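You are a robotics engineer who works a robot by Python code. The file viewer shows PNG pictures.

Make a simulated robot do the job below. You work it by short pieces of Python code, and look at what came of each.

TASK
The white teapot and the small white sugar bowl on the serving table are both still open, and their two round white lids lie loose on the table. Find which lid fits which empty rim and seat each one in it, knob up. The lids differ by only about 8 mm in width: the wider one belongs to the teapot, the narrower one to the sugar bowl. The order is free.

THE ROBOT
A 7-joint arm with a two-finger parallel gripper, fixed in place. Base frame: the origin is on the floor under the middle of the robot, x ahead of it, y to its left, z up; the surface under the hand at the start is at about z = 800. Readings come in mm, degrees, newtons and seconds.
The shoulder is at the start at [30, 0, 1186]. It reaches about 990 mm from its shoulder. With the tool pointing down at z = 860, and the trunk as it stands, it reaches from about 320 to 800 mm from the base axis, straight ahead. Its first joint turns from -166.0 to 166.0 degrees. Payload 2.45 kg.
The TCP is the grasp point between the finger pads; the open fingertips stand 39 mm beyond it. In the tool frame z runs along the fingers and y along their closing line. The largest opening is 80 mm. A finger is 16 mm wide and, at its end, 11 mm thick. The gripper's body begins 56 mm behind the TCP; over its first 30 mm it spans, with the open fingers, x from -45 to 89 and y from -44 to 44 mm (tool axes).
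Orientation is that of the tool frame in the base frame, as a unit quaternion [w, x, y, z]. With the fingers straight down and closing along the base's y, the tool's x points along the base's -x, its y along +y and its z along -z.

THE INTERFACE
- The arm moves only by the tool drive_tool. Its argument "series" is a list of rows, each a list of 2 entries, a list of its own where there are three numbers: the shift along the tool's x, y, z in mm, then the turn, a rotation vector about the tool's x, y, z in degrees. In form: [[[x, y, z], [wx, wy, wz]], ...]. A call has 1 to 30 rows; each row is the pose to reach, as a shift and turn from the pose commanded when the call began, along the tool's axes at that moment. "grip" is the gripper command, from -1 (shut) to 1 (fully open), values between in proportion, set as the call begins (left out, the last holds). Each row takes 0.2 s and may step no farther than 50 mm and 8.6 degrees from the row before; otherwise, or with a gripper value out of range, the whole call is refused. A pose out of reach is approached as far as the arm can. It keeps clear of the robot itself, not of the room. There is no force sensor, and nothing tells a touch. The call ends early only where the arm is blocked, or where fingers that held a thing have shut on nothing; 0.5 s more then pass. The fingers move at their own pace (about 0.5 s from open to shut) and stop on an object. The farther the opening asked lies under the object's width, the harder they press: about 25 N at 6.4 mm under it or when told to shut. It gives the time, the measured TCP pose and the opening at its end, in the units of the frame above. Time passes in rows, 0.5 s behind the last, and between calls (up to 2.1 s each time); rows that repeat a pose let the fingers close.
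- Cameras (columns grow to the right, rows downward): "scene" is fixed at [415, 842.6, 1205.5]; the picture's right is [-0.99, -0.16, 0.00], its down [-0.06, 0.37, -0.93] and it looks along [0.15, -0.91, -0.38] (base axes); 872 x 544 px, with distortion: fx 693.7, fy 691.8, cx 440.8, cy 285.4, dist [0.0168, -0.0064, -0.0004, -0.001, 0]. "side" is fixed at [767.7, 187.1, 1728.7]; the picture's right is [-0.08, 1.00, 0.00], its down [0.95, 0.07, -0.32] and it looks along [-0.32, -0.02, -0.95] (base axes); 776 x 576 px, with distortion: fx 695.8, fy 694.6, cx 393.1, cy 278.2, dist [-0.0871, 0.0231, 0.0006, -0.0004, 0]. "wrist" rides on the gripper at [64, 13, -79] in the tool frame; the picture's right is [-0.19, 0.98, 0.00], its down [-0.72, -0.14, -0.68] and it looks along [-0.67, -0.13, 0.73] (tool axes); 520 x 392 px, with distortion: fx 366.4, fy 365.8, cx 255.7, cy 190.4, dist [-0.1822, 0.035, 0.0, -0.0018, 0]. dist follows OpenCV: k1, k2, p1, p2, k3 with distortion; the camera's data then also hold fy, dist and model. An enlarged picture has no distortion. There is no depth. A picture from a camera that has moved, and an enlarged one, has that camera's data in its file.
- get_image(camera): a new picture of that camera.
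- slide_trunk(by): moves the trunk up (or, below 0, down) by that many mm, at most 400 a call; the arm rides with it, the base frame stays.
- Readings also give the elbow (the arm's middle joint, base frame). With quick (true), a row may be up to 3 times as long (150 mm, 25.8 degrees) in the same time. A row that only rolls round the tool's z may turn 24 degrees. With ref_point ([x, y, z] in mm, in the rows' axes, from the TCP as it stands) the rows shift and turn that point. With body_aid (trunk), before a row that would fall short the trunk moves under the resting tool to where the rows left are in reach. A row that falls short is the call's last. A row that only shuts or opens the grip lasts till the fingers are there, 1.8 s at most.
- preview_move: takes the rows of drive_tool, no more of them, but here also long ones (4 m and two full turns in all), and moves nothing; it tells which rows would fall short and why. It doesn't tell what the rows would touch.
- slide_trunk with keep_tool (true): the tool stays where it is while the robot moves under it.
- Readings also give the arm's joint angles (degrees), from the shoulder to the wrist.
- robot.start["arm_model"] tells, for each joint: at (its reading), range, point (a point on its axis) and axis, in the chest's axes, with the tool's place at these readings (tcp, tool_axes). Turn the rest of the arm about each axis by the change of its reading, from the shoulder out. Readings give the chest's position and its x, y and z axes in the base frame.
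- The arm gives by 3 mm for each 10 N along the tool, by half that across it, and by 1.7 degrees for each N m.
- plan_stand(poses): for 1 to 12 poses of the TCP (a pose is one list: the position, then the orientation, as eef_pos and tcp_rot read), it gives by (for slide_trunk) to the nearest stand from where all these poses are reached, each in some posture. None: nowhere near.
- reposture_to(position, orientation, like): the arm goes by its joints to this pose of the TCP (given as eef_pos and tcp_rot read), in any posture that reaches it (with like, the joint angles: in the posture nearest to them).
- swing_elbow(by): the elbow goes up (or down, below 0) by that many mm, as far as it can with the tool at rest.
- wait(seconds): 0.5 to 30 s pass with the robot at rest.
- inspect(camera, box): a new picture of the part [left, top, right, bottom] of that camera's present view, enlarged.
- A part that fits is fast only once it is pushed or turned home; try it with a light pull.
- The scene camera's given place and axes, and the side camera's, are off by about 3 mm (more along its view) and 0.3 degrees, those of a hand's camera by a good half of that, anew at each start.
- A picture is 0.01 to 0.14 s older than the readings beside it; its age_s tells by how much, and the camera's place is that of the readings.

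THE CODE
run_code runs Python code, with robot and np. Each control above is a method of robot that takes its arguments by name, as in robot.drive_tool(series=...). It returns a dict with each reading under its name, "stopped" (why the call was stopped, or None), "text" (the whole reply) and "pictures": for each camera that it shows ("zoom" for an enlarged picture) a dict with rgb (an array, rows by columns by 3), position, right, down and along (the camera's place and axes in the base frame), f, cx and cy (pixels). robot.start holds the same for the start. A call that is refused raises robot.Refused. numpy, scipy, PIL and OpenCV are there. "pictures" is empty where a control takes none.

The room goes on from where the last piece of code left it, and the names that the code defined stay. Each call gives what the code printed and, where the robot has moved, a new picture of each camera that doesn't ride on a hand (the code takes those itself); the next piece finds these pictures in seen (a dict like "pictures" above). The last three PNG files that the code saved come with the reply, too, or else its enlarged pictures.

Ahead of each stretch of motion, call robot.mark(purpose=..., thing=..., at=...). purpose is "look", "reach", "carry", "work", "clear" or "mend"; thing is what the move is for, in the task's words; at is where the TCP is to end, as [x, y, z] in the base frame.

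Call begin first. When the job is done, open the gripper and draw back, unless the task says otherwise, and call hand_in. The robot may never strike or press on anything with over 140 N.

Request:
begin()

```text
The code runs in /workdir/runs/start0.
clock: 0.0
eef_pos: [544.6, -231.2, 1071.2]
tcp_rot: [0.0, 0.0, 1.0, 0.0]
opening: 80.0
joint angles: [30.8, 34.5, 8.8, 98.3, -6.7, 47.7, -19.0]
elbow: [259.0, -130.0, 1496.6]
trunk travel left (down, up): [-215.0, 325.0]
chest position: [-0.0, 0.6, 1185.3]
chest axes: [[1.0, -0.0001, -0.0003], [0.0001, 1.0, 0.0001], [0.0003, -0.0001, 1.0]]
at 0 s; pictures: scene, side
```

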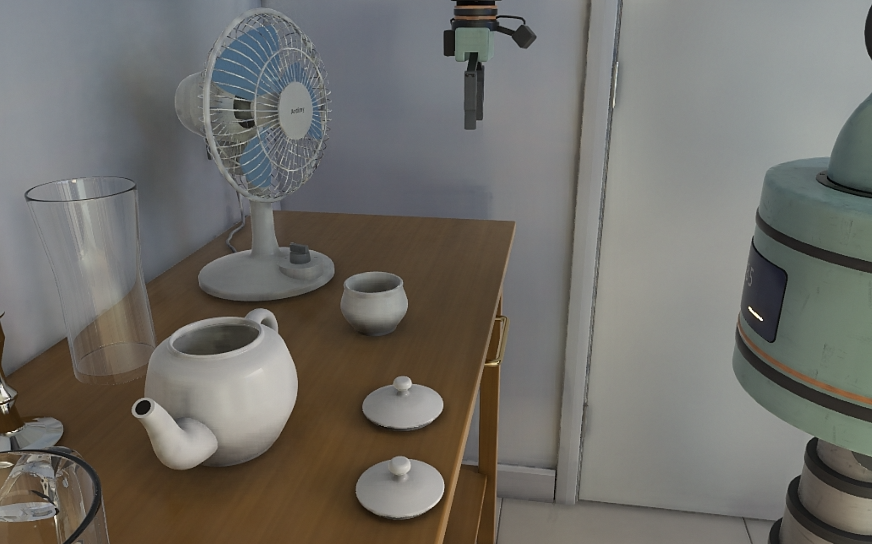

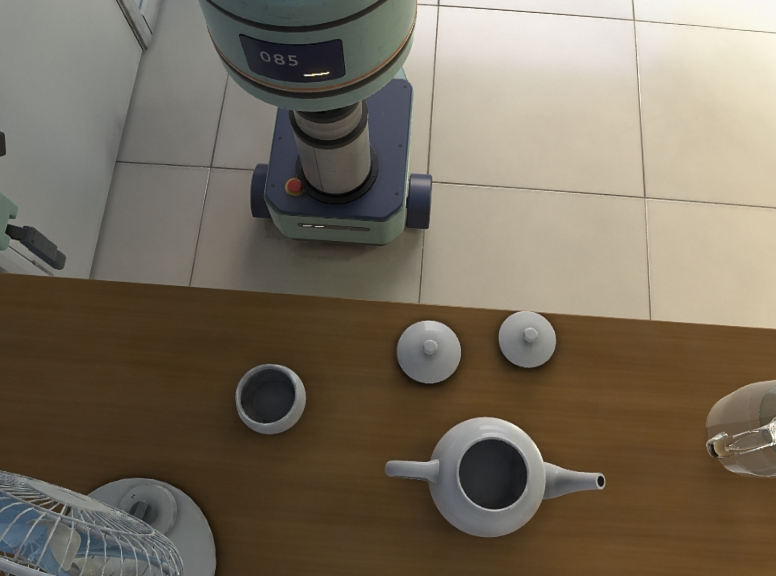

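```python
print(robot.start.keys())
print(robot.start['arm_model'])
from PIL import Image
import cv2
P=robot.start['pictures']
for k,v in P.items(): print(k,{a:b for a,b in v.items() if a!='rgb'})
Z={}
def zoom(name,cam,box):
    r=robot.inspect(camera=cam,box=box)
    p=r['pictures']['zoom']; Z[name]=p
    Image.fromarray(p['rgb']).save(name+'.png')
    print(name,p['rgb'].shape,{a:b for a,b in p.items() if a!='rgb'})
    return p
zoom('s_lids','side',[385,290,570,400]);
zoom('c_l1','scene',[350,355,460,445]);
zoom('c_l2','scene',[345,440,455,530]);
```

```text
dict_keys(['stopped', 'text', 'clock', 'eef_pos', 'tcp_rot', 'opening', 'joint angles', 'elbow', 'trunk travel left (down, up)', 'chest position', 'chest axes', 'pictures', 'arm_model'])
{'at': [30.77, 34.49, 8.83, 98.34, -6.66, 47.66, -18.98], 'range': [[-164.0, 164.0], [-84.0, 118.0], [-147.0, 147.0], [2.0, 147.0], [-164.0, 164.0], [-115.0, 115.0], [-172.0, 172.0]], 'point': [[29.7, 0.1, -172.8], [29.6, 0.1, 0.3], [88.8, -35.2, 100.6], [257.6, -128.7, 312.6], [365.0, -170.4, 261.0], [543.1, -231.5, 89.7], [543.2, -231.4, 19.7]], 'axis': [[0.0003, -0.0001, -1.0], [0.5117, 0.8592, 0.0001], [0.4863, -0.2897, 0.8244], [0.3969, 0.9137, 0.087], [0.6998, -0.2399, -0.6729], [0.3253, 0.9456, 0.0012], [0.0012, 0.0009, -1.0]], 'slides': [False, False, False, False, False, False, False], 'tcp': [543.3, -231.3, -114.0], 'tool_axes': [[-1.0, 0.0001, -0.0012], [0.0001, 1.0, 0.0009], [0.0012, 0.0009, -1.0]]}
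scene {'position': array([ 415. ,  842.6, 1205.5]), 'right': array([-0.9868, -0.1621,  0.    ]), 'down': array([-0.0611,  0.372 , -0.9262]), 'along': array([ 0.1501, -0.914 , -0.377 ]), 'f': 693.7, 'cx': 440.8, 'cy': 285.4, 'fy': 691.8, 'dist': array([ 0.0168, -0.0064, -0.0004, -0.001 ,  0.    ]), 'model': 'radial', 'age_s': 0.082}
wrist {'position': array([ 481.5, -218.8, 1149.1]), 'right': array([1.948e-01, 9.808e-01, 3.000e-04]), 'down': array([ 0.7169, -0.1426,  0.6823]), 'along': array([ 0.6693, -0.1328, -0.731 ]), 'f': 366.4, 'cx': 255.7, 'cy': 190.4, 'fy': 365.8, 'dist': array([-0.1822,  0.035 ,  0.    , -0.0018,  0.    ]), 'model': 'radial', 'age_s': 0.085}
side {'position': array([ 767.7,  187.1, 1728.7]), 'right': array([-0.0752,  0.9972,  0.    ]), 'down': array([ 0.9452,  0.0712, -0.3185]), 'along': array([-0.3176, -0.0239, -0.9479]), 'f': 695.8, 'cx': 393.1, 'cy': 278.2, 'fy': 694.6, 'dist': array([-0.0871,  0.0231,  0.0006, -0.0004,  0.    ]), 'model': 'radial', 'age_s': 0.068}
s_lids (577, 776, 3) {'position': array([ 767.7,  187.1, 1728.7]), 'right': array([-0.0752,  0.9972,  0.    ]), 'down': array([ 0.9452,  0.0712, -0.3185]), 'along': array([-0.3176, -0.0239, -0.9479]), 'f': 2895.2, 'cx': 33.6, 'cy': 7.9, 'age_s': 0.068}
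c_l1 (545, 872, 3) {'position': array([ 415. ,  842.6, 1205.5]), 'right': array([-0.9868, -0.1621,  0.    ]), 'down': array([-0.0611,  0.372 , -0.9262]), 'along': array([ 0.1501, -0.914 , -0.377 ]), 'f': 4192.1, 'cx': 651.8, 'cy': -421.8, 'age_s': 0.082}
c_l2 (545, 872, 3) {'position': array([ 415. ,  842.6, 1205.5]), 'right': array([-0.9868, -0.1621,  0.    ]), 'down': array([-0.0611,  0.372 , -0.9262]), 'along': array([ 0.1501, -0.914 , -0.377 ]), 'f': 4199.9, 'cx': 682.4, 'cy': -937.9, 'age_s': 0.082}
at 0 s; pictures: s_lids.png, c_l1.png, c_l2.png
```

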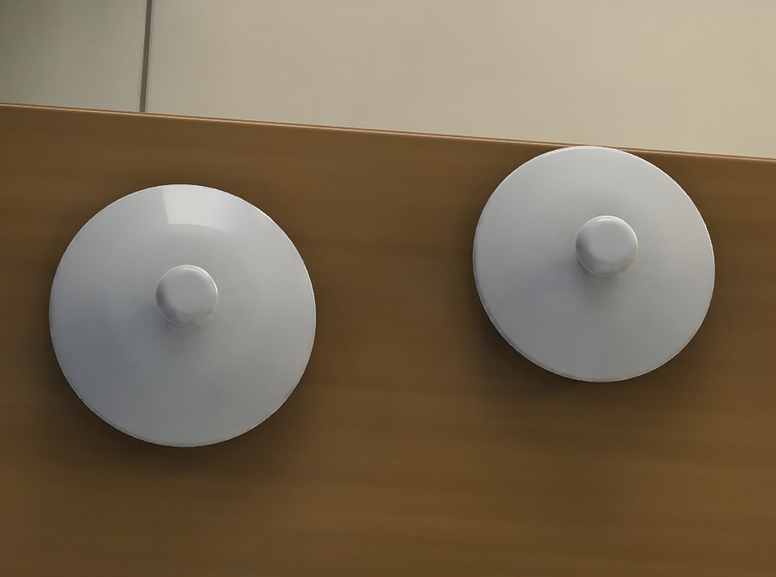

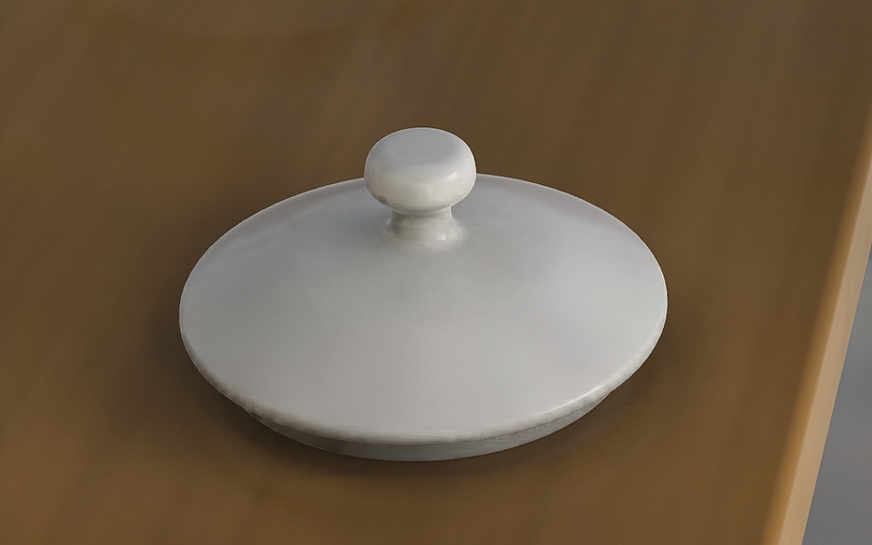

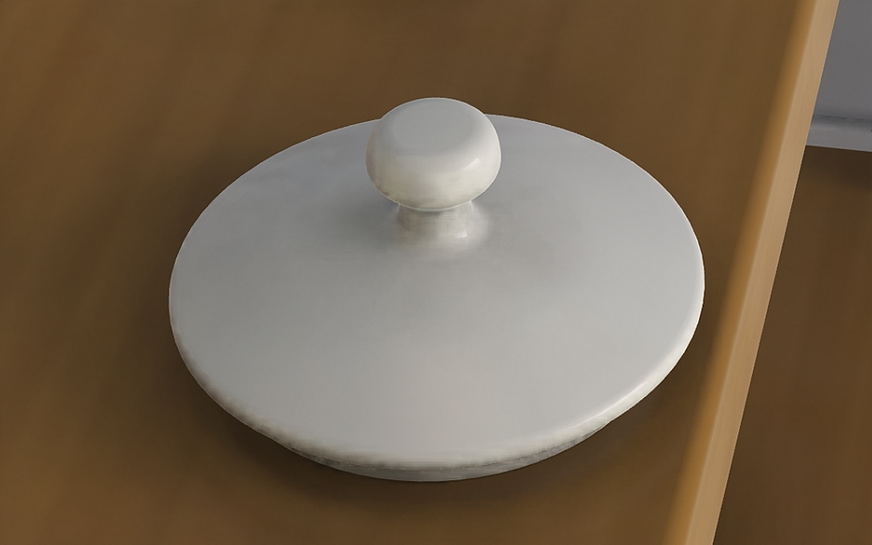

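```python
zoom('s_pot','side',[425,410,565,540]);
zoom('c_pot','scene',[150,300,290,380]);
zoom('s_bowl','side',[215,355,330,445]);
```

```text
s_pot (577, 776, 3) {'position': array([ 767.7,  187.1, 1728.7]), 'right': array([-0.0752,  0.9972,  0.    ]), 'down': array([ 0.9452,  0.0712, -0.3185]), 'along': array([-0.3176, -0.0239, -0.9479]), 'f': 2989.8, 'cx': -56.7, 'cy': -569.0, 'age_s': 0.068}
c_pot (545, 872, 3) {'position': array([ 415. ,  842.6, 1205.5]), 'right': array([-0.9868, -0.1621,  0.    ]), 'down': array([-0.0611,  0.372 , -0.9262]), 'along': array([ 0.1501, -0.914 , -0.377 ]), 'f': 4350.9, 'cx': 1816.4, 'cy': -70.5, 'age_s': 0.082}
s_bowl (577, 776, 3) {'position': array([ 767.7,  187.1, 1728.7]), 'right': array([-0.0752,  0.9972,  0.    ]), 'down': array([ 0.9452,  0.0712, -0.3185]), 'along': array([-0.3176, -0.0239, -0.9479]), 'f': 4378.4, 'cx': 1152.8, 'cy': -484.9, 'age_s': 0.068}
at 0 s; pictures: s_pot.png, c_pot.png, s_bowl.png
```

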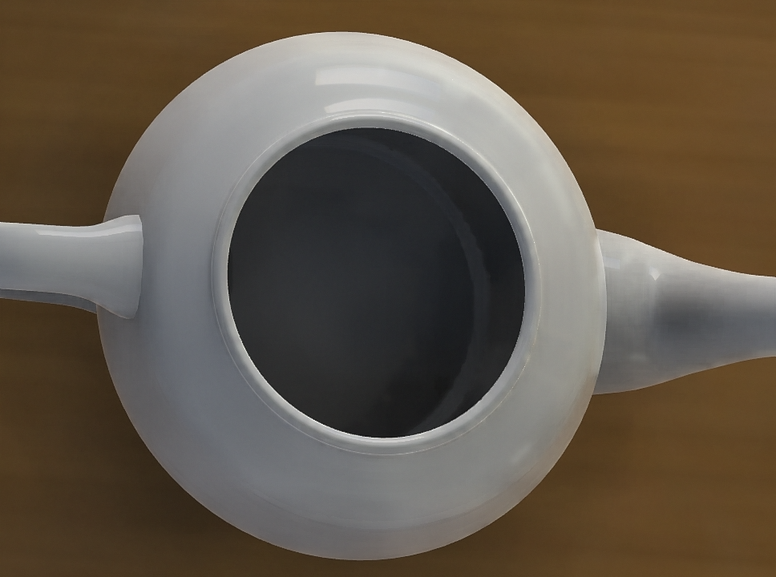

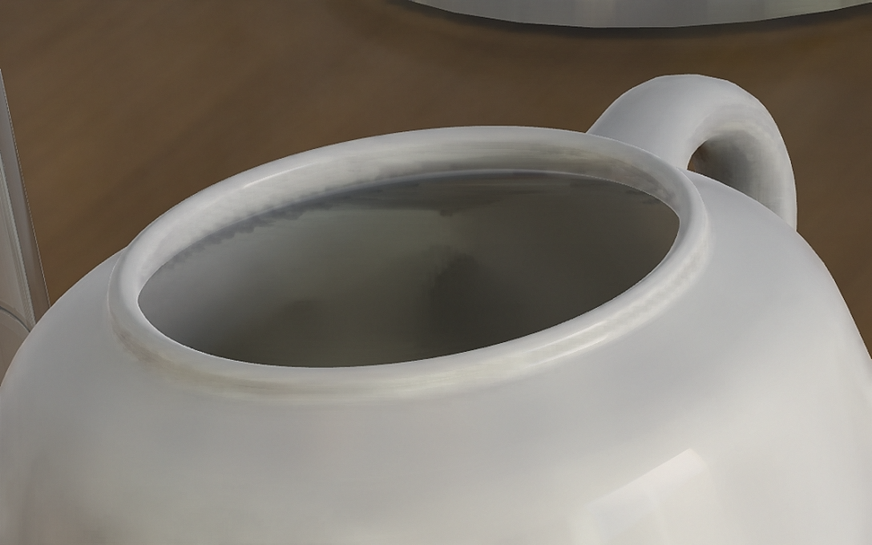

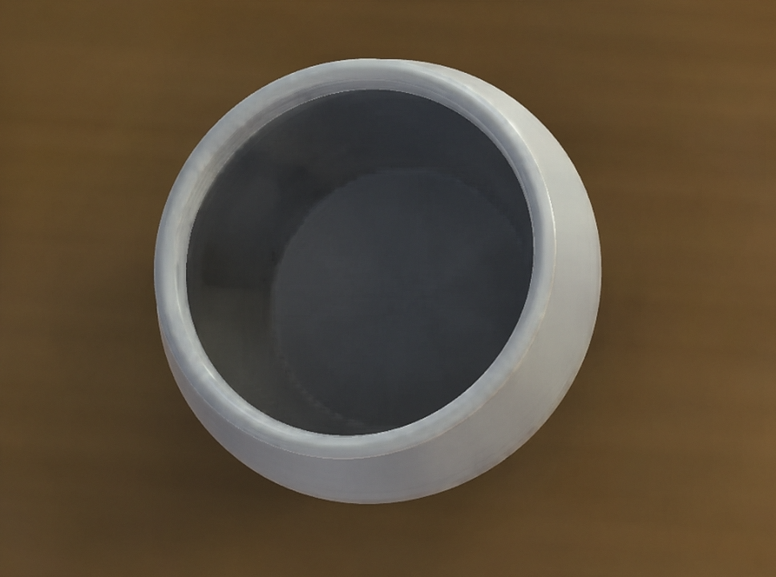

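```python
zoom('c_bowl','scene',[320,260,430,345]);
Image.fromarray(P['wrist']['rgb']).save('w0.png')
zoom('c_grip','scene',[400,0,560,140]);
```

```text
c_bowl (545, 872, 3) {'position': array([ 415. ,  842.6, 1205.5]), 'right': array([-0.9868, -0.1621,  0.    ]), 'down': array([-0.0611,  0.372 , -0.9262]), 'along': array([ 0.1501, -0.914 , -0.377 ]), 'f': 4437.0, 'cx': 856.3, 'cy': 162.8, 'age_s': 0.082}
c_grip (545, 872, 3) {'position': array([ 415. ,  842.6, 1205.5]), 'right': array([-0.9868, -0.1621,  0.    ]), 'down': array([-0.0611,  0.372 , -0.9262]), 'along': array([ 0.1501, -0.914 , -0.377 ]), 'f': 2706.2, 'cx': 283.1, 'cy': 1112.9, 'age_s': 0.082}
at 0 s; pictures: c_bowl.png, w0.png, c_grip.png
```

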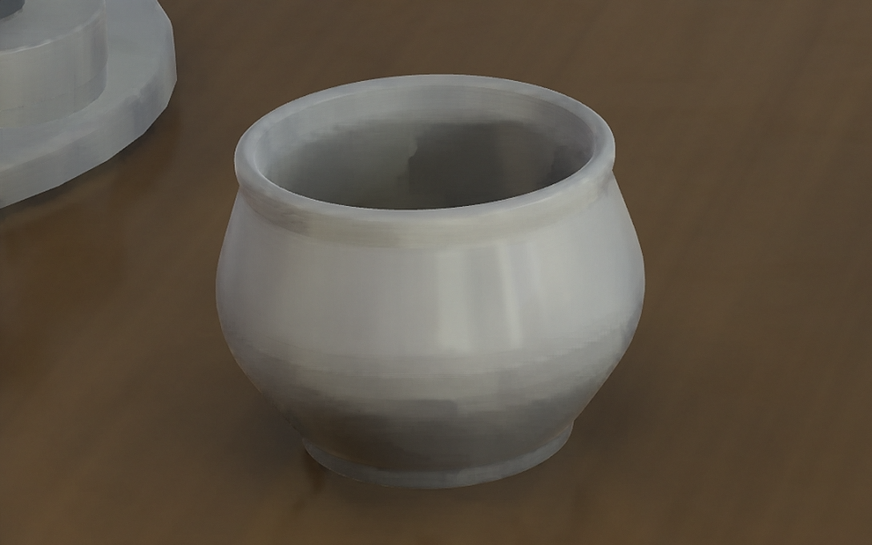

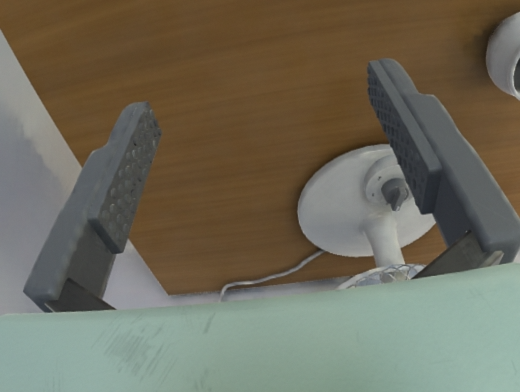

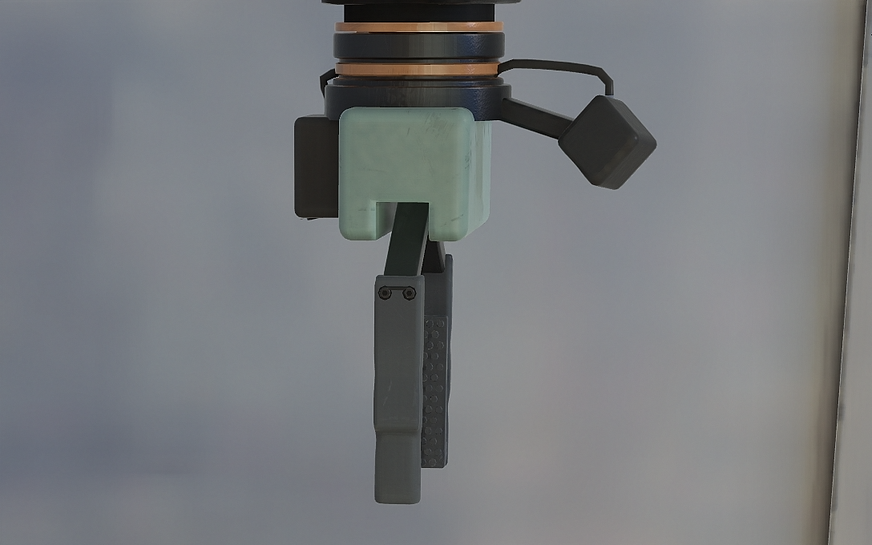

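```python
from scipy.optimize import least_squares
from scipy.spatial.transform import Rotation as Rot
from scipy.ndimage import map_coordinates, gaussian_filter
def CR(p): 
    M=np.array([p['right'],p['down'],p['along']],float); u,s,vt=np.linalg.svd(M); return u@vt
def Kmat(p): return np.array([[p['f'],0,p['cx']],[0,p.get('fy',p['f']),p['cy']],[0,0,1.]])
def Dv(p): return np.array(p.get('dist',np.zeros(5)),float)
def ray(p,uv):
    uv=np.array(uv,float).reshape(-1,1,2)
    n=cv2.undistortPoints(uv,Kmat(p),Dv(p)).reshape(-1,2)
    d=np.c_[n,np.ones(len(n))]@CR(p)
    return d/np.linalg.norm(d,axis=1,keepdims=True)
def proj(p,X):
    X=np.array(X,float).reshape(-1,3)
    c=(X-p['position'])@CR(p).T
    uv,_=cv2.projectPoints(c,np.zeros(3),np.zeros(3),Kmat(p),Dv(p))
    return uv.reshape(-1,2)
def onz(p,uv,z):
    d=ray(p,uv); t=(z-p['position'][2])/d[:,2]
    return p['position']+d*t[:,None]
def tri(*obs):
    A=np.zeros((3,3));b=np.zeros(3)
    for p,uv in obs:
        d=ray(p,uv)[0];M=np.eye(3)-np.outer(d,d);A+=M;b+=M@p['position']
    X=np.linalg.solve(A,b)
    return X.round(1),[ (np.linalg.norm(np.cross(X-p['position'],ray(p,uv)[0]))).round(2) for p,uv in obs]
print('knobtop1',tri((Z['s_lids'],(186,291)),(Z['c_l1'],(420,146))))
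print('knobtop2',tri((Z['s_lids'],(607,241)),(Z['c_l2'],(433,124))))
print('knobc1',tri((Z['s_lids'],(187,296)),(Z['c_l1'],(420,169))))
print('knobc2',tri((Z['s_lids'],(607,246)),(Z['c_l2'],(433,154))))
def edgepts(p,ell,band=8,sign=0,n=90,angs=None):
    g=gaussian_filter(p['rgb'].astype(float),(1,1,0))[...,2]
    (cx,cy),(a,b),th=ell; a/=2;b/=2;th=np.radians(th)
    out=[]
    for t in (np.linspace(0,2*np.pi,n,endpoint=False) if angs is None else angs):
        Rm=np.array([[np.cos(th),-np.sin(th)],[np.sin(th),np.cos(th)]])
        q=np.array([cx,cy])+Rm@[a*np.cos(t),b*np.sin(t)]
        nn=Rm@[np.cos(t)/a,np.sin(t)/b];nn/=np.linalg.norm(nn)
        s=np.arange(-band,band+.01,.25)
        pts=q+s[:,None]*nn
        v=map_coordinates(g,[pts[:,1],pts[:,0]],order=1)
        dv=np.gradient(gaussian_filter(v,2))
        i=np.argmax(dv*sign if sign else abs(dv))
        out.append(pts[i])
    return np.array(out)
def E(pts): return cv2.fitEllipse(np.array(pts,np.float32))
def fitc(obs,x0):
    def f(x):
        r=[]
        for p,pts in obs:
            X=onz(p,pts,x[2]); r.append(np.linalg.norm(X[:,:2]-x[:2],axis=1)-x[3])
        return np.concatenate(r)
    s=least_squares(f,x0,loss='soft_l1',f_scale=.5)
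    return s.x.round(1),np.sqrt(np.mean(s.fun**2)).round(2)
def fitcz(p,pts,z):
    X=onz(p,pts,z)[:,:2]
    s=least_squares(lambda x:np.linalg.norm(X-x[:2],axis=1)-x[2],[*X.mean(0),40],loss='soft_l1',f_scale=.3)
    return s.x.round(1),np.sqrt(np.mean(s.fun**2)).round(2)
ed={}
ed['s_l1']=(Z['s_lids'],edgepts(Z['s_lids'],((183,315),(266,263),0),sign=-1))
ed['s_l2']=(Z['s_lids'],edgepts(Z['s_lids'],((594,264),(242,236),0),sign=-1))
ed['c_l1']=(Z['c_l1'],np.array([(180,318),(192,271),(233,226),(300,194),(350,180),(490,175),(560,193),(620,224),(655,262),(667,302),(655,348),(620,382),(560,415),(500,433),(420,442),(340,436),(280,420),(230,397),(195,361)]))
ed['c_l2']=(Z['c_l2'],np.array([(169,298),(181,246),(220,194),(290,148),(360,124),(510,117),(580,135),(650,178),(690,228),(705,283),(690,345),(650,391),(590,431),(510,461),(430,468),(350,460),(280,436),(220,397),(183,352)]))
for k in ['c_l1','c_l2']:
    ed[k]=(ed[k][0],edgepts(ed[k][0],E(ed[k][1]),band=5,sign=-1))
ed['s_pot']=(Z['s_pot'],edgepts(Z['s_pot'],((376,283),(296,310),0),sign=1))
ed['s_bowl']=(Z['s_bowl'],edgepts(Z['s_bowl'],E([(186,270),(360,90),(533,250),(340,435),(240,143),(480,128),(485,369),(230,382)]),sign=1))
for k,v in ed.items():
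    print(k,[ (z,fitcz(*v,z)) for z in ([805,810,815] if '_l' in k else [860,870,900,920])])
print(fitc([ed['s_l1'],ed['c_l1']],[550,200,810,40]))
print(fitc([ed['s_l2'],ed['c_l2']],[550,350,810,40]))
```

```text
knobtop1 (array([558.9, 219.2, 838.8]), [np.float64(0.59), np.float64(0.59)])
knobtop2 (array([532.2, 351.6, 835.1]), [np.float64(0.14), np.float64(0.14)])
knobc1 (array([559.1, 219.7, 834.3]), [np.float64(0.87), np.float64(0.87)])
knobc2 (array([532.4, 352.4, 830.4]), [np.float64(0.38), np.float64(0.38)])
s_l1 [(805, (array([559. , 219.8,  43.4]), np.float64(0.05))), (810, (array([560.1, 219.6,  43.2]), np.float64(0.05))), (815, (array([561.2, 219.4,  43. ]), np.float64(0.05)))]
s_l2 [(805, (array([531.8, 352.8,  39.5]), np.float64(0.07))), (810, (array([533.1, 351.9,  39.3]), np.float64(0.07))), (815, (array([534.4, 351. ,  39.1]), np.float64(0.07)))]
c_l1 [(805, (array([559.3, 214.6,  44.3]), np.float64(0.69))), (810, (array([557.5, 222.4,  43.8]), np.float64(0.68))), (815, (array([555.7, 230.3,  43.2]), np.float64(0.67)))]
c_l2 [(805, (array([532.9, 348.3,  40.1]), np.float64(0.48))), (810, (array([531.4, 354.4,  39.6]), np.float64(0.47))), (815, (array([529.9, 360.6,  39.1]), np.float64(0.46)))]
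s_pot [(860, (array([717.4, 304.6,  41.6]), np.float64(0.19))), (870, (array([718. , 303.3,  41.2]), np.float64(0.18))), (900, (array([719.7, 299.2,  39.7]), np.float64(0.18))), (920, (array([720.9, 296.5,  38.8]), np.float64(0.17)))]
s_bowl [(860, (array([643.6,  20.2,  34.2]), np.float64(0.25))), (870, (array([645. ,  22.1,  33.8]), np.float64(0.24))), (900, (array([649.3,  27.9,  32.7]), np.float64(0.24))), (920, (array([652.1,  31.7,  31.9]), np.float64(0.23)))]
(array([559. , 219.4, 807.9,  43.6]), np.float64(0.8))
(array([532.3, 352.2, 808. ,  39.6]), np.float64(0.46))
at 0 s; pictures: none, as the robot has not moved
```

```python
# rim top circles
pot_near_inner=np.array([(139,300),(150,323),(190,348),(250,363),(330,367),(420,361),(500,342),(580,314),(640,279),(672,245),(679,220)])
pot_far_outer=np.array([(135,243),(180,205),(240,173),(320,147),(400,132),(480,126),(560,129)])
print('pot inner',fitc([ed['s_pot'],(Z['c_pot'],pot_near_inner)],[720,297,915,39]))
for z in [905,910,915,920]: print(z,fitcz(Z['c_pot'],pot_near_inner,z),fitcz(*ed['s_pot'],z))
bowl_near_inner=np.array([(252,158),(275,183),(330,203),(410,210),(490,203),(550,186),(585,165),(593,145)])
print('bowl inner',fitc([ed['s_bowl'],(Z['c_bowl'],bowl_near_inner)],[645,22,870,34]))
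bowl_out_s=np.array([(154,270),(170,190),(220,118),(290,74),(370,59),(450,76),(510,122),(545,180),(556,250),(540,330),(495,400),(420,447),(340,459),(260,441),(200,394),(165,332)])
bowl_out_c=np.array([(235,160),(255,122),(310,93),(380,77),(450,74),(520,82),(580,103),(610,130),(615,148)])
print('bowl outer',fitc([(Z['s_bowl'],bowl_out_s),(Z['c_bowl'],bowl_out_c)],[645,22,870,38]))
def draw(name,circs,out=None,p=None):
    p=Z[name] if p is None else p;im=p['rgb'].copy()
    for c in circs:
        t=np.linspace(0,2*np.pi,120)
        X=np.c_[c[0]+c[3]*np.cos(t),c[1]+c[3]*np.sin(t),np.full(120,c[2])]
        for u in proj(p,X): cv2.circle(im,tuple(int(round(a)) for a in u),1,(255,0,0),-1)
    Image.fromarray(im).save(out or name+'_o.png')
# heights on the lid's axis
def axis_z(p,xy,v):
    zs=np.linspace(780,1200,4201); uv=proj(p,np.c_[np.tile(xy,(len(zs),1)),zs]); return zs[np.argmin(abs(uv[:,1]-v))]
for n,xy,w in [('c_l1',(559,219.4),112),('c_l2',(532.3,352.2),135)]:
    p=Z[n]; dep=(np.array([*xy,830])-p['position'])@p['along']; print(n,'mm/px',dep/p['f'],'knob',w*dep/p['f'])
draw('c_l1',[(559,219.4,807.9,43.3),(559,219.4,800,37),(559,219.4,838.5,6),(559,219.4,834,10),(559,219.4,823,6)])
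draw('c_l2',[(532.3,352.2,808,39.4),(532.3,352.2,800,33),(532.3,352.2,835,6),(532.3,352.2,830.4,10),(532.3,352.2,821,6)])
p=Z['c_grip']; print(proj(p,[[544.6,-231.2+45,1071.2-39],[544.6,-231.2-45,1071.2-39],[544.6,-231.2+51,1071.2-39],[544.6,-231.2-40,1071.2-39]]))
```

```text
pot inner (array([720.5, 297.2, 914.8,  39. ]), np.float64(0.43))
905 (array([729.6, 277.7,  40.8]), np.float64(0.33)) (array([720. , 298.6,  39.5]), np.float64(0.18))
910 (array([724.4, 287.1,  40.1]), np.float64(0.33)) (array([720.3, 297.9,  39.3]), np.float64(0.18))
915 (array([719.2, 296.5,  39.4]), np.float64(0.32)) (array([720.6, 297.2,  39. ]), np.float64(0.17))
920 (array([713.9, 305.9,  38.7]), np.float64(0.32)) (array([720.9, 296.5,  38.8]), np.float64(0.17))
bowl inner (array([644. ,  20.9, 863.7,  34.1]), np.float64(0.89))
bowl outer (array([643. ,  20.1, 864.4,  39.6]), np.float64(1.32))
c_l1 mm/px 0.17480086352901889 knob 19.577696715250116
c_l2 mm/px 0.1446214981309079 knob 19.523902247672567
[[385.68051567 505.37353287]
 [413.70885824 468.68075504]
 [383.65116127 508.03022404]
 [412.26142439 470.57563585]]
at 0 s; pictures: c_l1_o.png, c_l2_o.png
```

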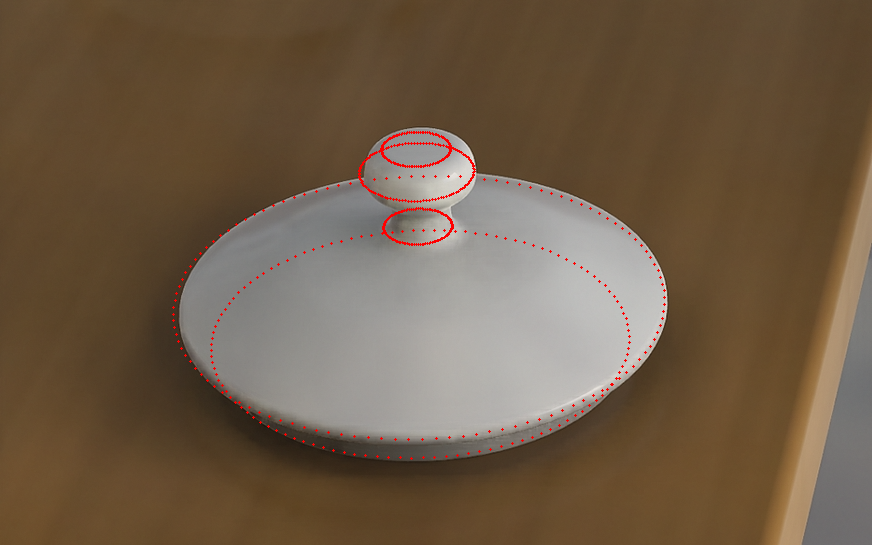

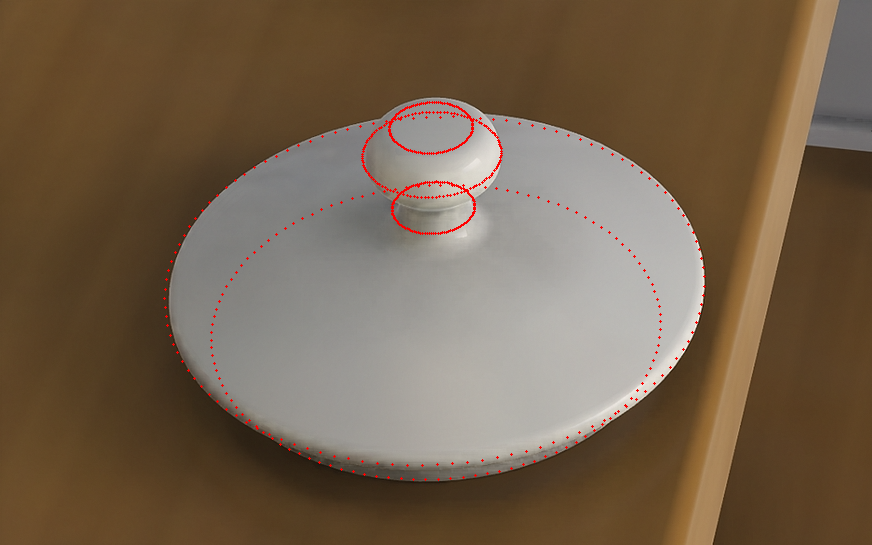

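```python
R0=np.diag([-1.,1,-1])
cmd=np.array(robot.start['eef_pos'],float)
def rows_for(pts): return [[(R0.T@(np.array(q,float)-cmd)).round(2).tolist(),[0,0,0]] for q in pts]
r=robot.preview_move(series=rows_for([(560,219,940),(560,219,875),(560,219,1000),(721,297,1020),(721,297,980),(721,297,1030),(533,352,1000),(533,352,870),(533,300,950),(644,21,970),(644,21,925),(600,21,1050)]))
print(r['text'])
print('vase base',onz(P['scene'],[(75,370),(155,360)],800))
print('fan',onz(P['side'],[(183,560),(100,500),(0,472)],1080), onz(P['side'],[(140,480),(216,560)],810))
print('jug',onz(P['side'],[(707,440)],900))
```

```text
every row is in reach
vase base [[961.44156477 193.74095697 800.        ]
 [881.67019878 155.57225051 800.        ]]
fan [[ 825.99972207    5.78674177 1080.        ]
 [ 782.17196805  -78.29647792 1080.        ]
 [ 766.70984988 -178.02924552 1080.        ]] [[ 758.5849956  -140.89624511  810.        ]
 [ 846.45071861  -28.23101115  810.        ]]
jug [[664.62774715 553.85303698 900.        ]]
at 0 s; pictures: scene, side
```

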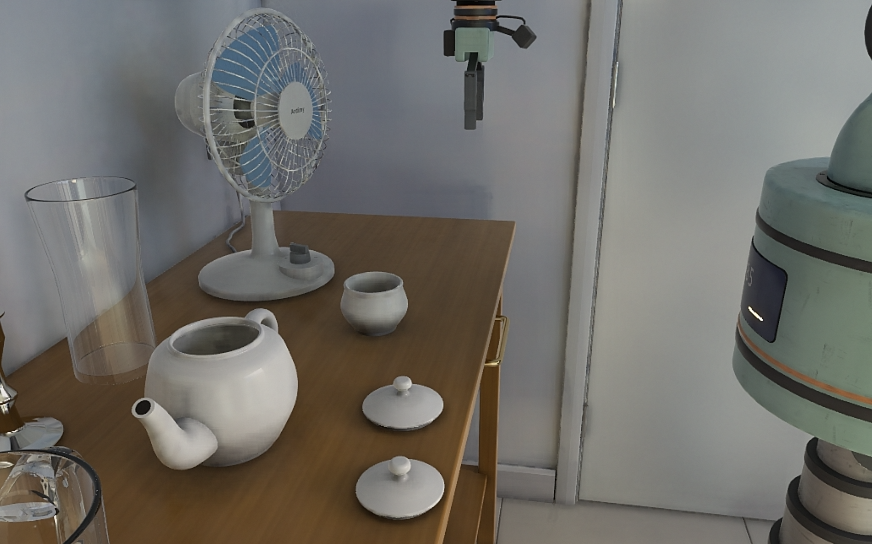

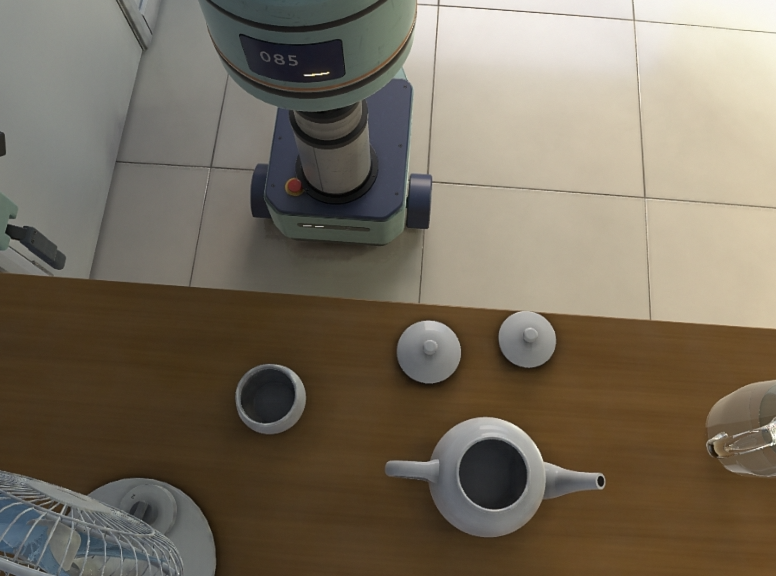

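```python
from math import comb
def bez(ctrl,n=400):
    c=np.array(ctrl,float);k=len(c)-1;t=np.linspace(0,1,n)[:,None]
    return sum(comb(k,i)*t**i*(1-t)**(k-i)*c[i] for i in range(k+1))
def timed(path,n):
    s=np.r_[0,np.cumsum(np.linalg.norm(np.diff(path,axis=0),axis=1))]
    t=np.arange(1,n+1)/n; u=(1-np.cos(np.pi*t))/2*s[-1]
    return np.c_[[np.interp(u,s,path[:,i]) for i in range(3)]].T
last=None
def drive(pts,grip=None):
    global cmd,last
    kw={} if grip is None else {'grip':grip}
    r=robot.drive_tool(series=rows_for(pts),**kw)
    cmd=np.array(pts[-1],float); last=r
    print('cmd',cmd,{k:r[k] for k in ['stopped','eef_pos','tcp_rot','opening','joint angles']})
    if r['stopped']: print(r['text'])
    return r
def go(ctrl,n,grip=None): return drive(timed(bez([cmd]+list(ctrl)),n),grip)
def wrist(name):
    p=robot.get_image(camera='wrist')['pictures']['wrist'];Z[name]=p
    Image.fromarray(p['rgb']).save(name+'.png'); return p
robot.mark(purpose='reach',thing='wider lid',at=[561,219,915])
go([(555,50,1040),(561,219,1020),(561,219,915)],18,grip=0.0)
wrist('w1')
u=proj(P['scene'],[561,219,860])[0]
zoom('c_h1','scene',[int(u[0]-80),int(u[1]-55),int(u[0]+80),int(u[1]+55)])
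zoom('w1z','wrist',[130,0,390,196]);
```

```text
cmd [561. 219. 915.] {'stopped': None, 'eef_pos': [560.4, 218.0, 914.8], 'tcp_rot': [0.0, 0.0, 1.0, 0.0], 'opening': 40.1, 'joint angles': [-18.0, 50.7, 6.0, 96.9, -8.6, 32.8, 29.1]}
c_h1 (545, 872, 3) {'position': array([ 415. ,  842.6, 1205.5]), 'right': array([-0.9868, -0.1621,  0.    ]), 'down': array([-0.0611,  0.372 , -0.9262]), 'along': array([ 0.1501, -0.914 , -0.377 ]), 'f': 3428.8, 'cx': 642.1, 'cy': -102.3, 'age_s': 0.086}
w1z (392, 520, 3) {'position': array([497.6, 230.9, 993.7]), 'right': array([0.1924, 0.9814, 0.0013]), 'down': array([ 0.719 , -0.1419,  0.6804]), 'along': array([ 0.6679, -0.13  , -0.7328]), 'f': 673.0, 'cx': 249.8, 'cy': 380.9, 'age_s': 0.089}
at 4 s; pictures: scene, side, w1.png, c_h1.png, w1z.png
```

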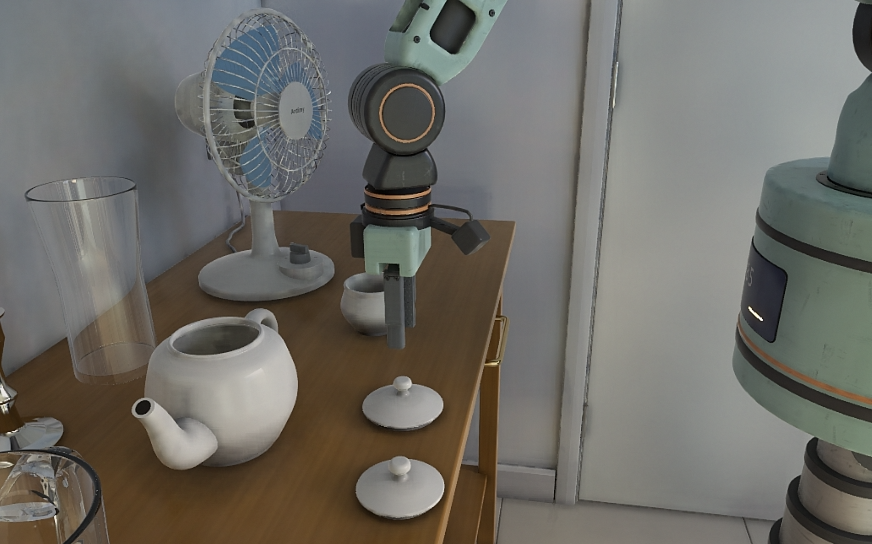

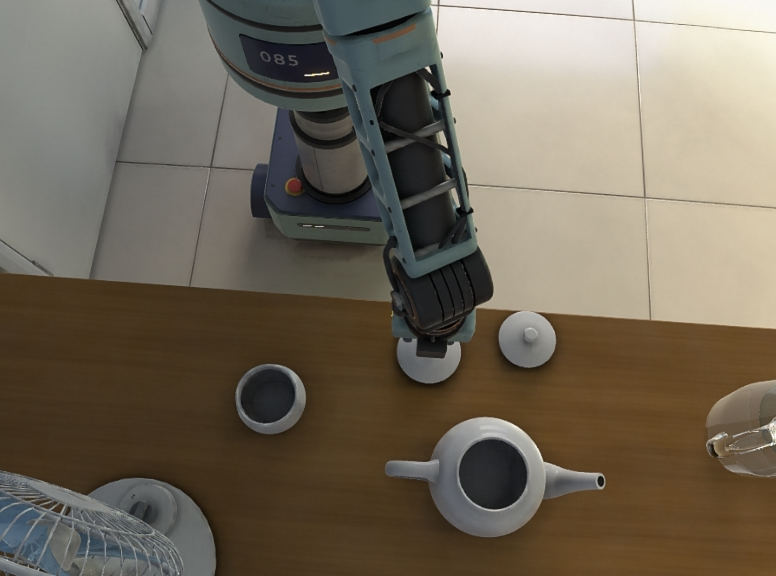

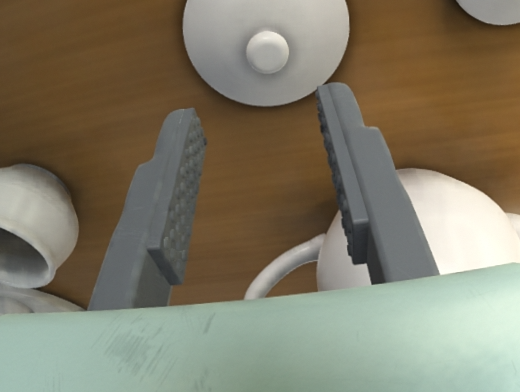

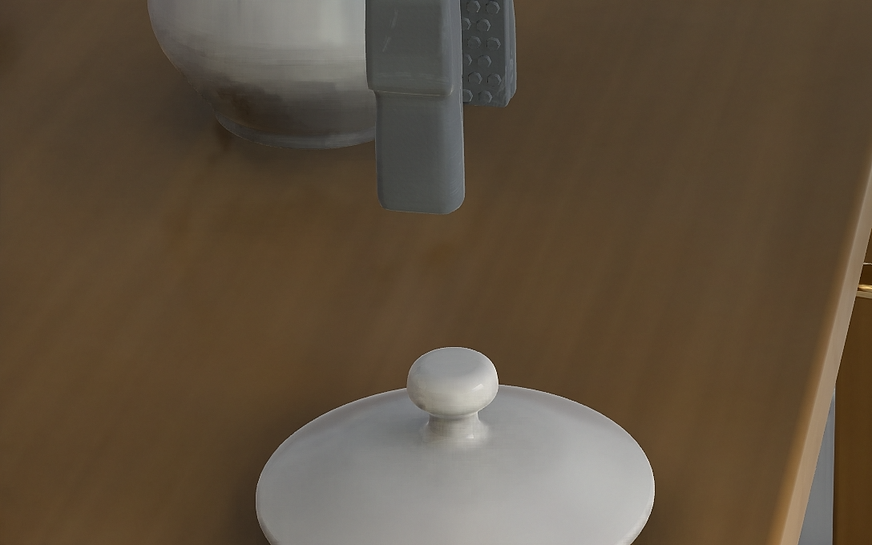

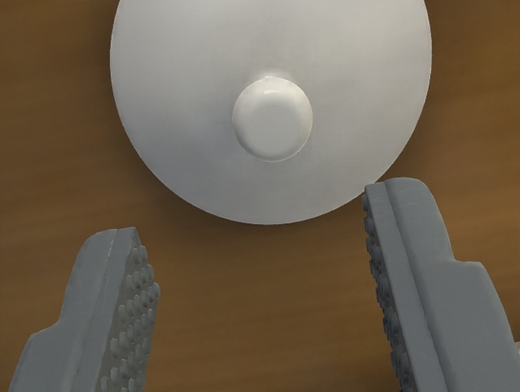

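```python
p=Z['w1z']
pts=np.array([(119,5),(110,60),(122,125),(160,182),(210,213),(268,224),(330,208),(400,149),(425,95),(432,50),(425,5)])
e=E(pts); 
q=edgepts(p,e,band=4,sign=-1); q=q[(q[:,1]>5)&~((q[:,0]>350)&(q[:,1]>165))]
for z in [805,808,811]: print(z,fitcz(p,q,z))
print('knob',onz(p,[(272.5,119)],834))
print(tri((p,(272.5,119)),(Z['c_l1'],(420,169))))
# finger tips, wrist: inner-near corners
def onplane(p,uv,ax,val):
    d=ray(p,uv); t=(val-p['position'][ax])/d[:,ax]
    return (p['position']+d*t[:,None]).round(1)
print('tips wrist',onplane(p,[(134,227),(366,185)],0,560.4-8), last['eef_pos'])
print('tips wrist start',onplane(P['wrist'],[(148,101),(368,62)],0,544.6-8))
c=Z['c_h1']
print('near tip',onplane(c,[(380,208),(421,213),(464,208)],1,218+31))
print('far tip',onplane(c,[(506,107)],1,218-20))
print('start',onplane(Z['c_grip'],[(375,500),(397,503),(420,500)],1,-231.2+51),onplane(Z['c_grip'],[(444,467)],1,-231.2-40))
print('knob',onplane(c,[(452.5,381)],1,219.4))
zoom('c_h1b','scene',[350,250,450,360]);
```

```text
805 (array([562.3, 224. ,  43.1]), np.float64(0.04))
808 (array([561.3, 224.1,  42.4]), np.float64(0.03))
811 (array([560.3, 224.2,  41.7]), np.float64(0.03))
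knob [[560.76869329 224.22886167 834.        ]]
(array([558.1, 224.4, 837.9]), [np.float64(1.03), np.float64(1.03)])
tips wrist [[552.4 199.9 890.2]
 [552.4 239.9 890. ]] [560.4, 218.0, 914.8]
tips wrist start [[ 536.6 -269.  1033.6]
 [ 536.6 -191.3 1033.8]]
near tip [[565.5 249.  890.3]
 [557.1 249.  889.9]
 [548.3 249.  891.8]]
far tip [[550.2 198.  889.7]]
start [[ 547.9 -180.2 1035.1]
 [ 539.6 -180.2 1034.2]
 [ 530.9 -180.2 1035.6]] [[ 531.7 -271.2 1034. ]]
knob [[558.3 219.4 834.5]]
c_h1b (545, 872, 3) {'position': array([ 415. ,  842.6, 1205.5]), 'right': array([-0.9868, -0.1621,  0.    ]), 'down': array([-0.0611,  0.372 , -0.9262]), 'along': array([ 0.1501, -0.914 , -0.377 ]), 'f': 3426.1, 'cx': 637.4, 'cy': 175.3, 'age_s': 0.086}
at 4 s; pictures: c_h1b.png
```

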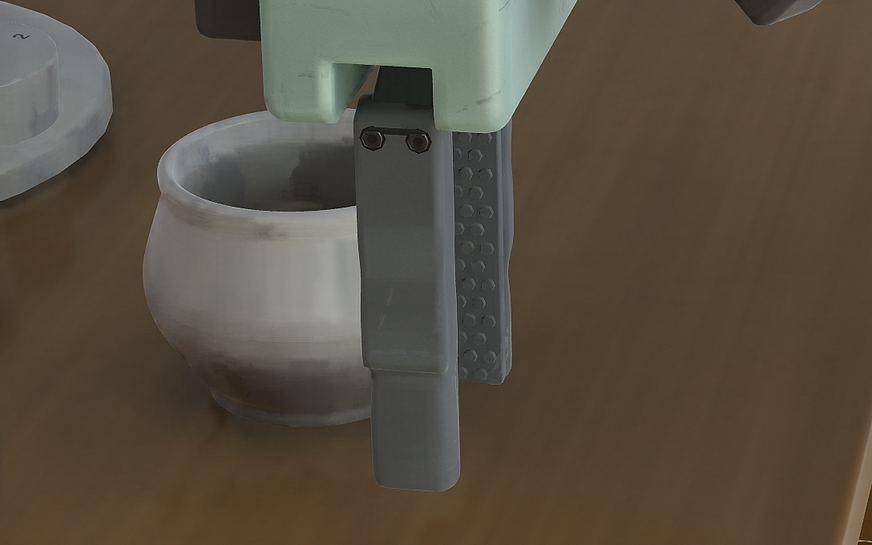

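```python
robot.mark(purpose='reach',thing='wider lid',at=[561.3,222.7,849])
go([(561.3,222.7,890),(561.3,222.7,849)],7,grip=-0.2)
wrist('w2')
zoom('c_h2','scene',[345,345,460,440]);
zoom('w2z','wrist',[150,60,380,260]);
```

```text
cmd [561.3 222.7 849. ] {'stopped': None, 'eef_pos': [562.3, 223.1, 850.1], 'tcp_rot': [0.0, 0.0, 1.0, 0.0], 'opening': 32.1, 'joint angles': [-19.2, 58.4, 4.9, 93.8, -8.9, 28.2, 29.6]}
c_h2 (545, 872, 3) {'position': array([ 415. ,  842.6, 1205.5]), 'right': array([-0.9868, -0.1621,  0.    ]), 'down': array([-0.0611,  0.372 , -0.9262]), 'along': array([ 0.1501, -0.914 , -0.377 ]), 'f': 3969.3, 'cx': 654.8, 'cy': -341.8, 'age_s': 0.071}
w2z (392, 520, 3) {'position': array([498.3, 235.6, 929. ]), 'right': array([0.1934, 0.9811, 0.0012]), 'down': array([ 0.7186, -0.1425,  0.6805]), 'along': array([ 0.6679, -0.1307, -0.7327]), 'f': 686.7, 'cx': 240.3, 'cy': 256.9, 'age_s': 0.075}
at 6 s; pictures: scene, side, w2.png, c_h2.png, w2z.png
```

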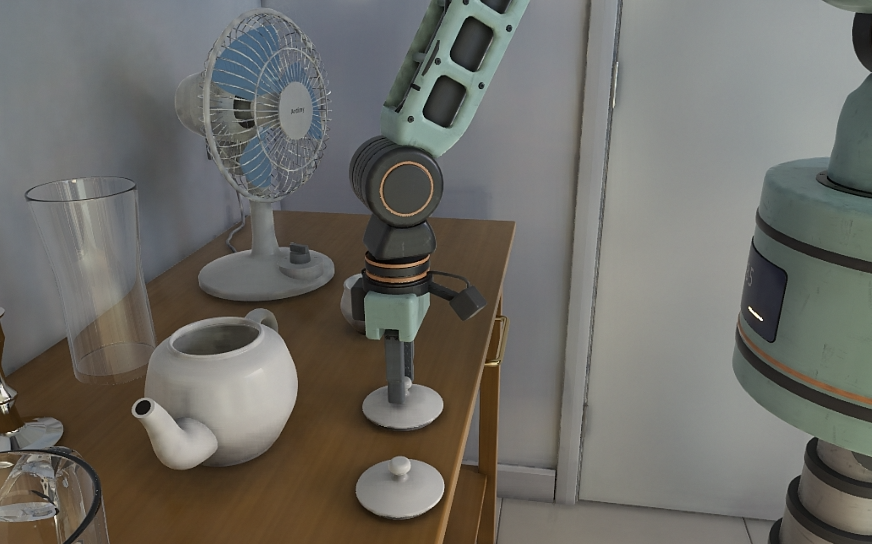

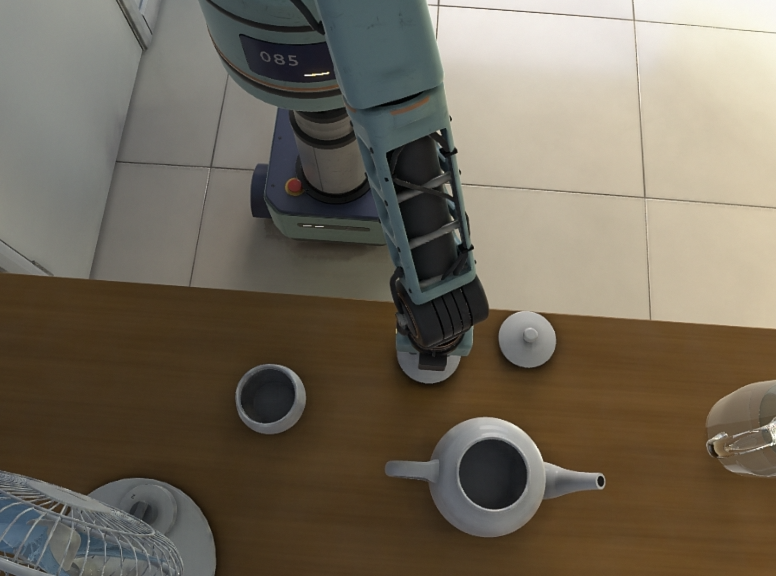

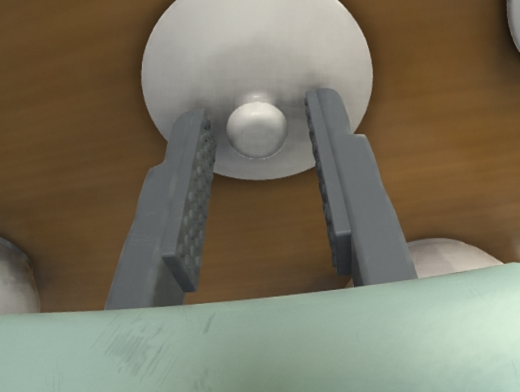

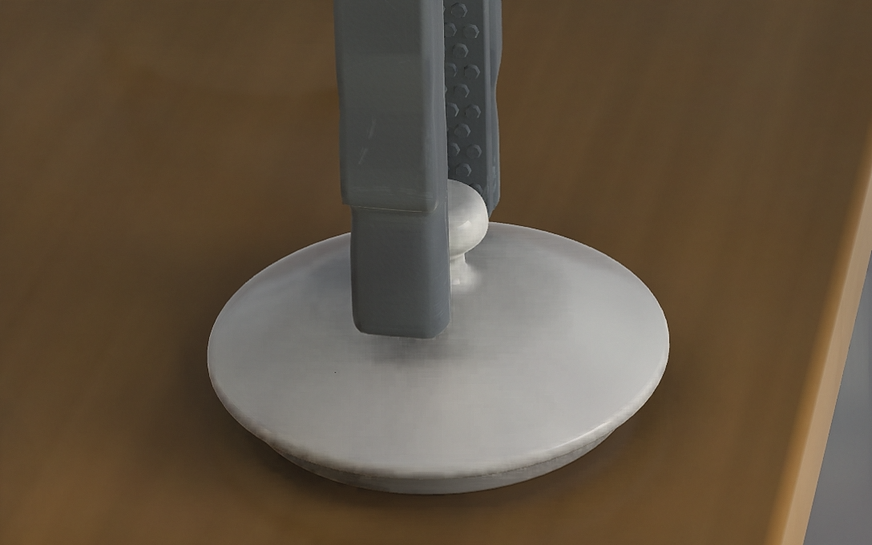

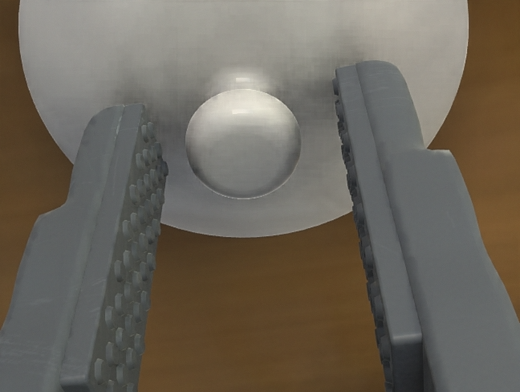

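```python
p=Z['w2z'];c=Z['c_h2']
print('tips wrist',onplane(p,[(144,103),(336,68)],0,p['position'][0]+56))
print('knob wrist',onplane(p,[(243,144)],0,p['position'][0]+64), 'dist by size',19.55*p['f']/114.5)
print('near tip',onplane(c,[(354,328),(400,337),(449,330)],1,222.7+27))
print('knob',onplane(Z['c_l1'],[(420,169)],1,222.7))
```

```text
tips wrist [[554.3 208.  825.6]
 [554.3 240.7 825.4]]
knob wrist [[562.3 223.6 830.8]] dist by size 117.24877729257642
near tip [[566.7 249.7 828.6]
 [558.3 249.7 827.6]
 [549.4 249.7 829.9]]
knob [[557.6 222.7 836.5]]
at 6 s; pictures: none, as the robot has not moved
```

```python
robot.mark(purpose='reach',thing='wider lid',at=[560.8,222.2,846.5])
g=(560.8,222.2,846.5)
drive([g,g,g],grip=-1)
wrist('w3')
zoom('c_h3','scene',[345,345,460,440]);
zoom('w3z','wrist',[120,0,400,210]);
```

```text
cmd [560.8 222.2 846.5] {'stopped': None, 'eef_pos': [560.4, 223.3, 847.3], 'tcp_rot': [0.0, 0.0, 1.0, 0.0], 'opening': 19.6, 'joint angles': [-19.3, 58.6, 4.9, 93.8, -8.9, 27.9, 29.7]}
c_h3 (545, 872, 3) {'position': array([ 415. ,  842.6, 1205.5]), 'right': array([-0.9868, -0.1621,  0.    ]), 'down': array([-0.0611,  0.372 , -0.9262]), 'along': array([ 0.1501, -0.914 , -0.377 ]), 'f': 3969.3, 'cx': 654.8, 'cy': -341.8, 'age_s': 0.091}
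w3z (392, 520, 3) {'position': array([498.2, 236.3, 926.4]), 'right': array([0.1943, 0.981 , 0.0011]), 'down': array([ 0.7179, -0.1429,  0.6813]), 'along': array([ 0.6684, -0.1316, -0.7321]), 'f': 624.8, 'cx': 250.3, 'cy': 356.2, 'age_s': 0.094}
at 7 s; pictures: scene, side, w3.png, c_h3.png, w3z.png
```

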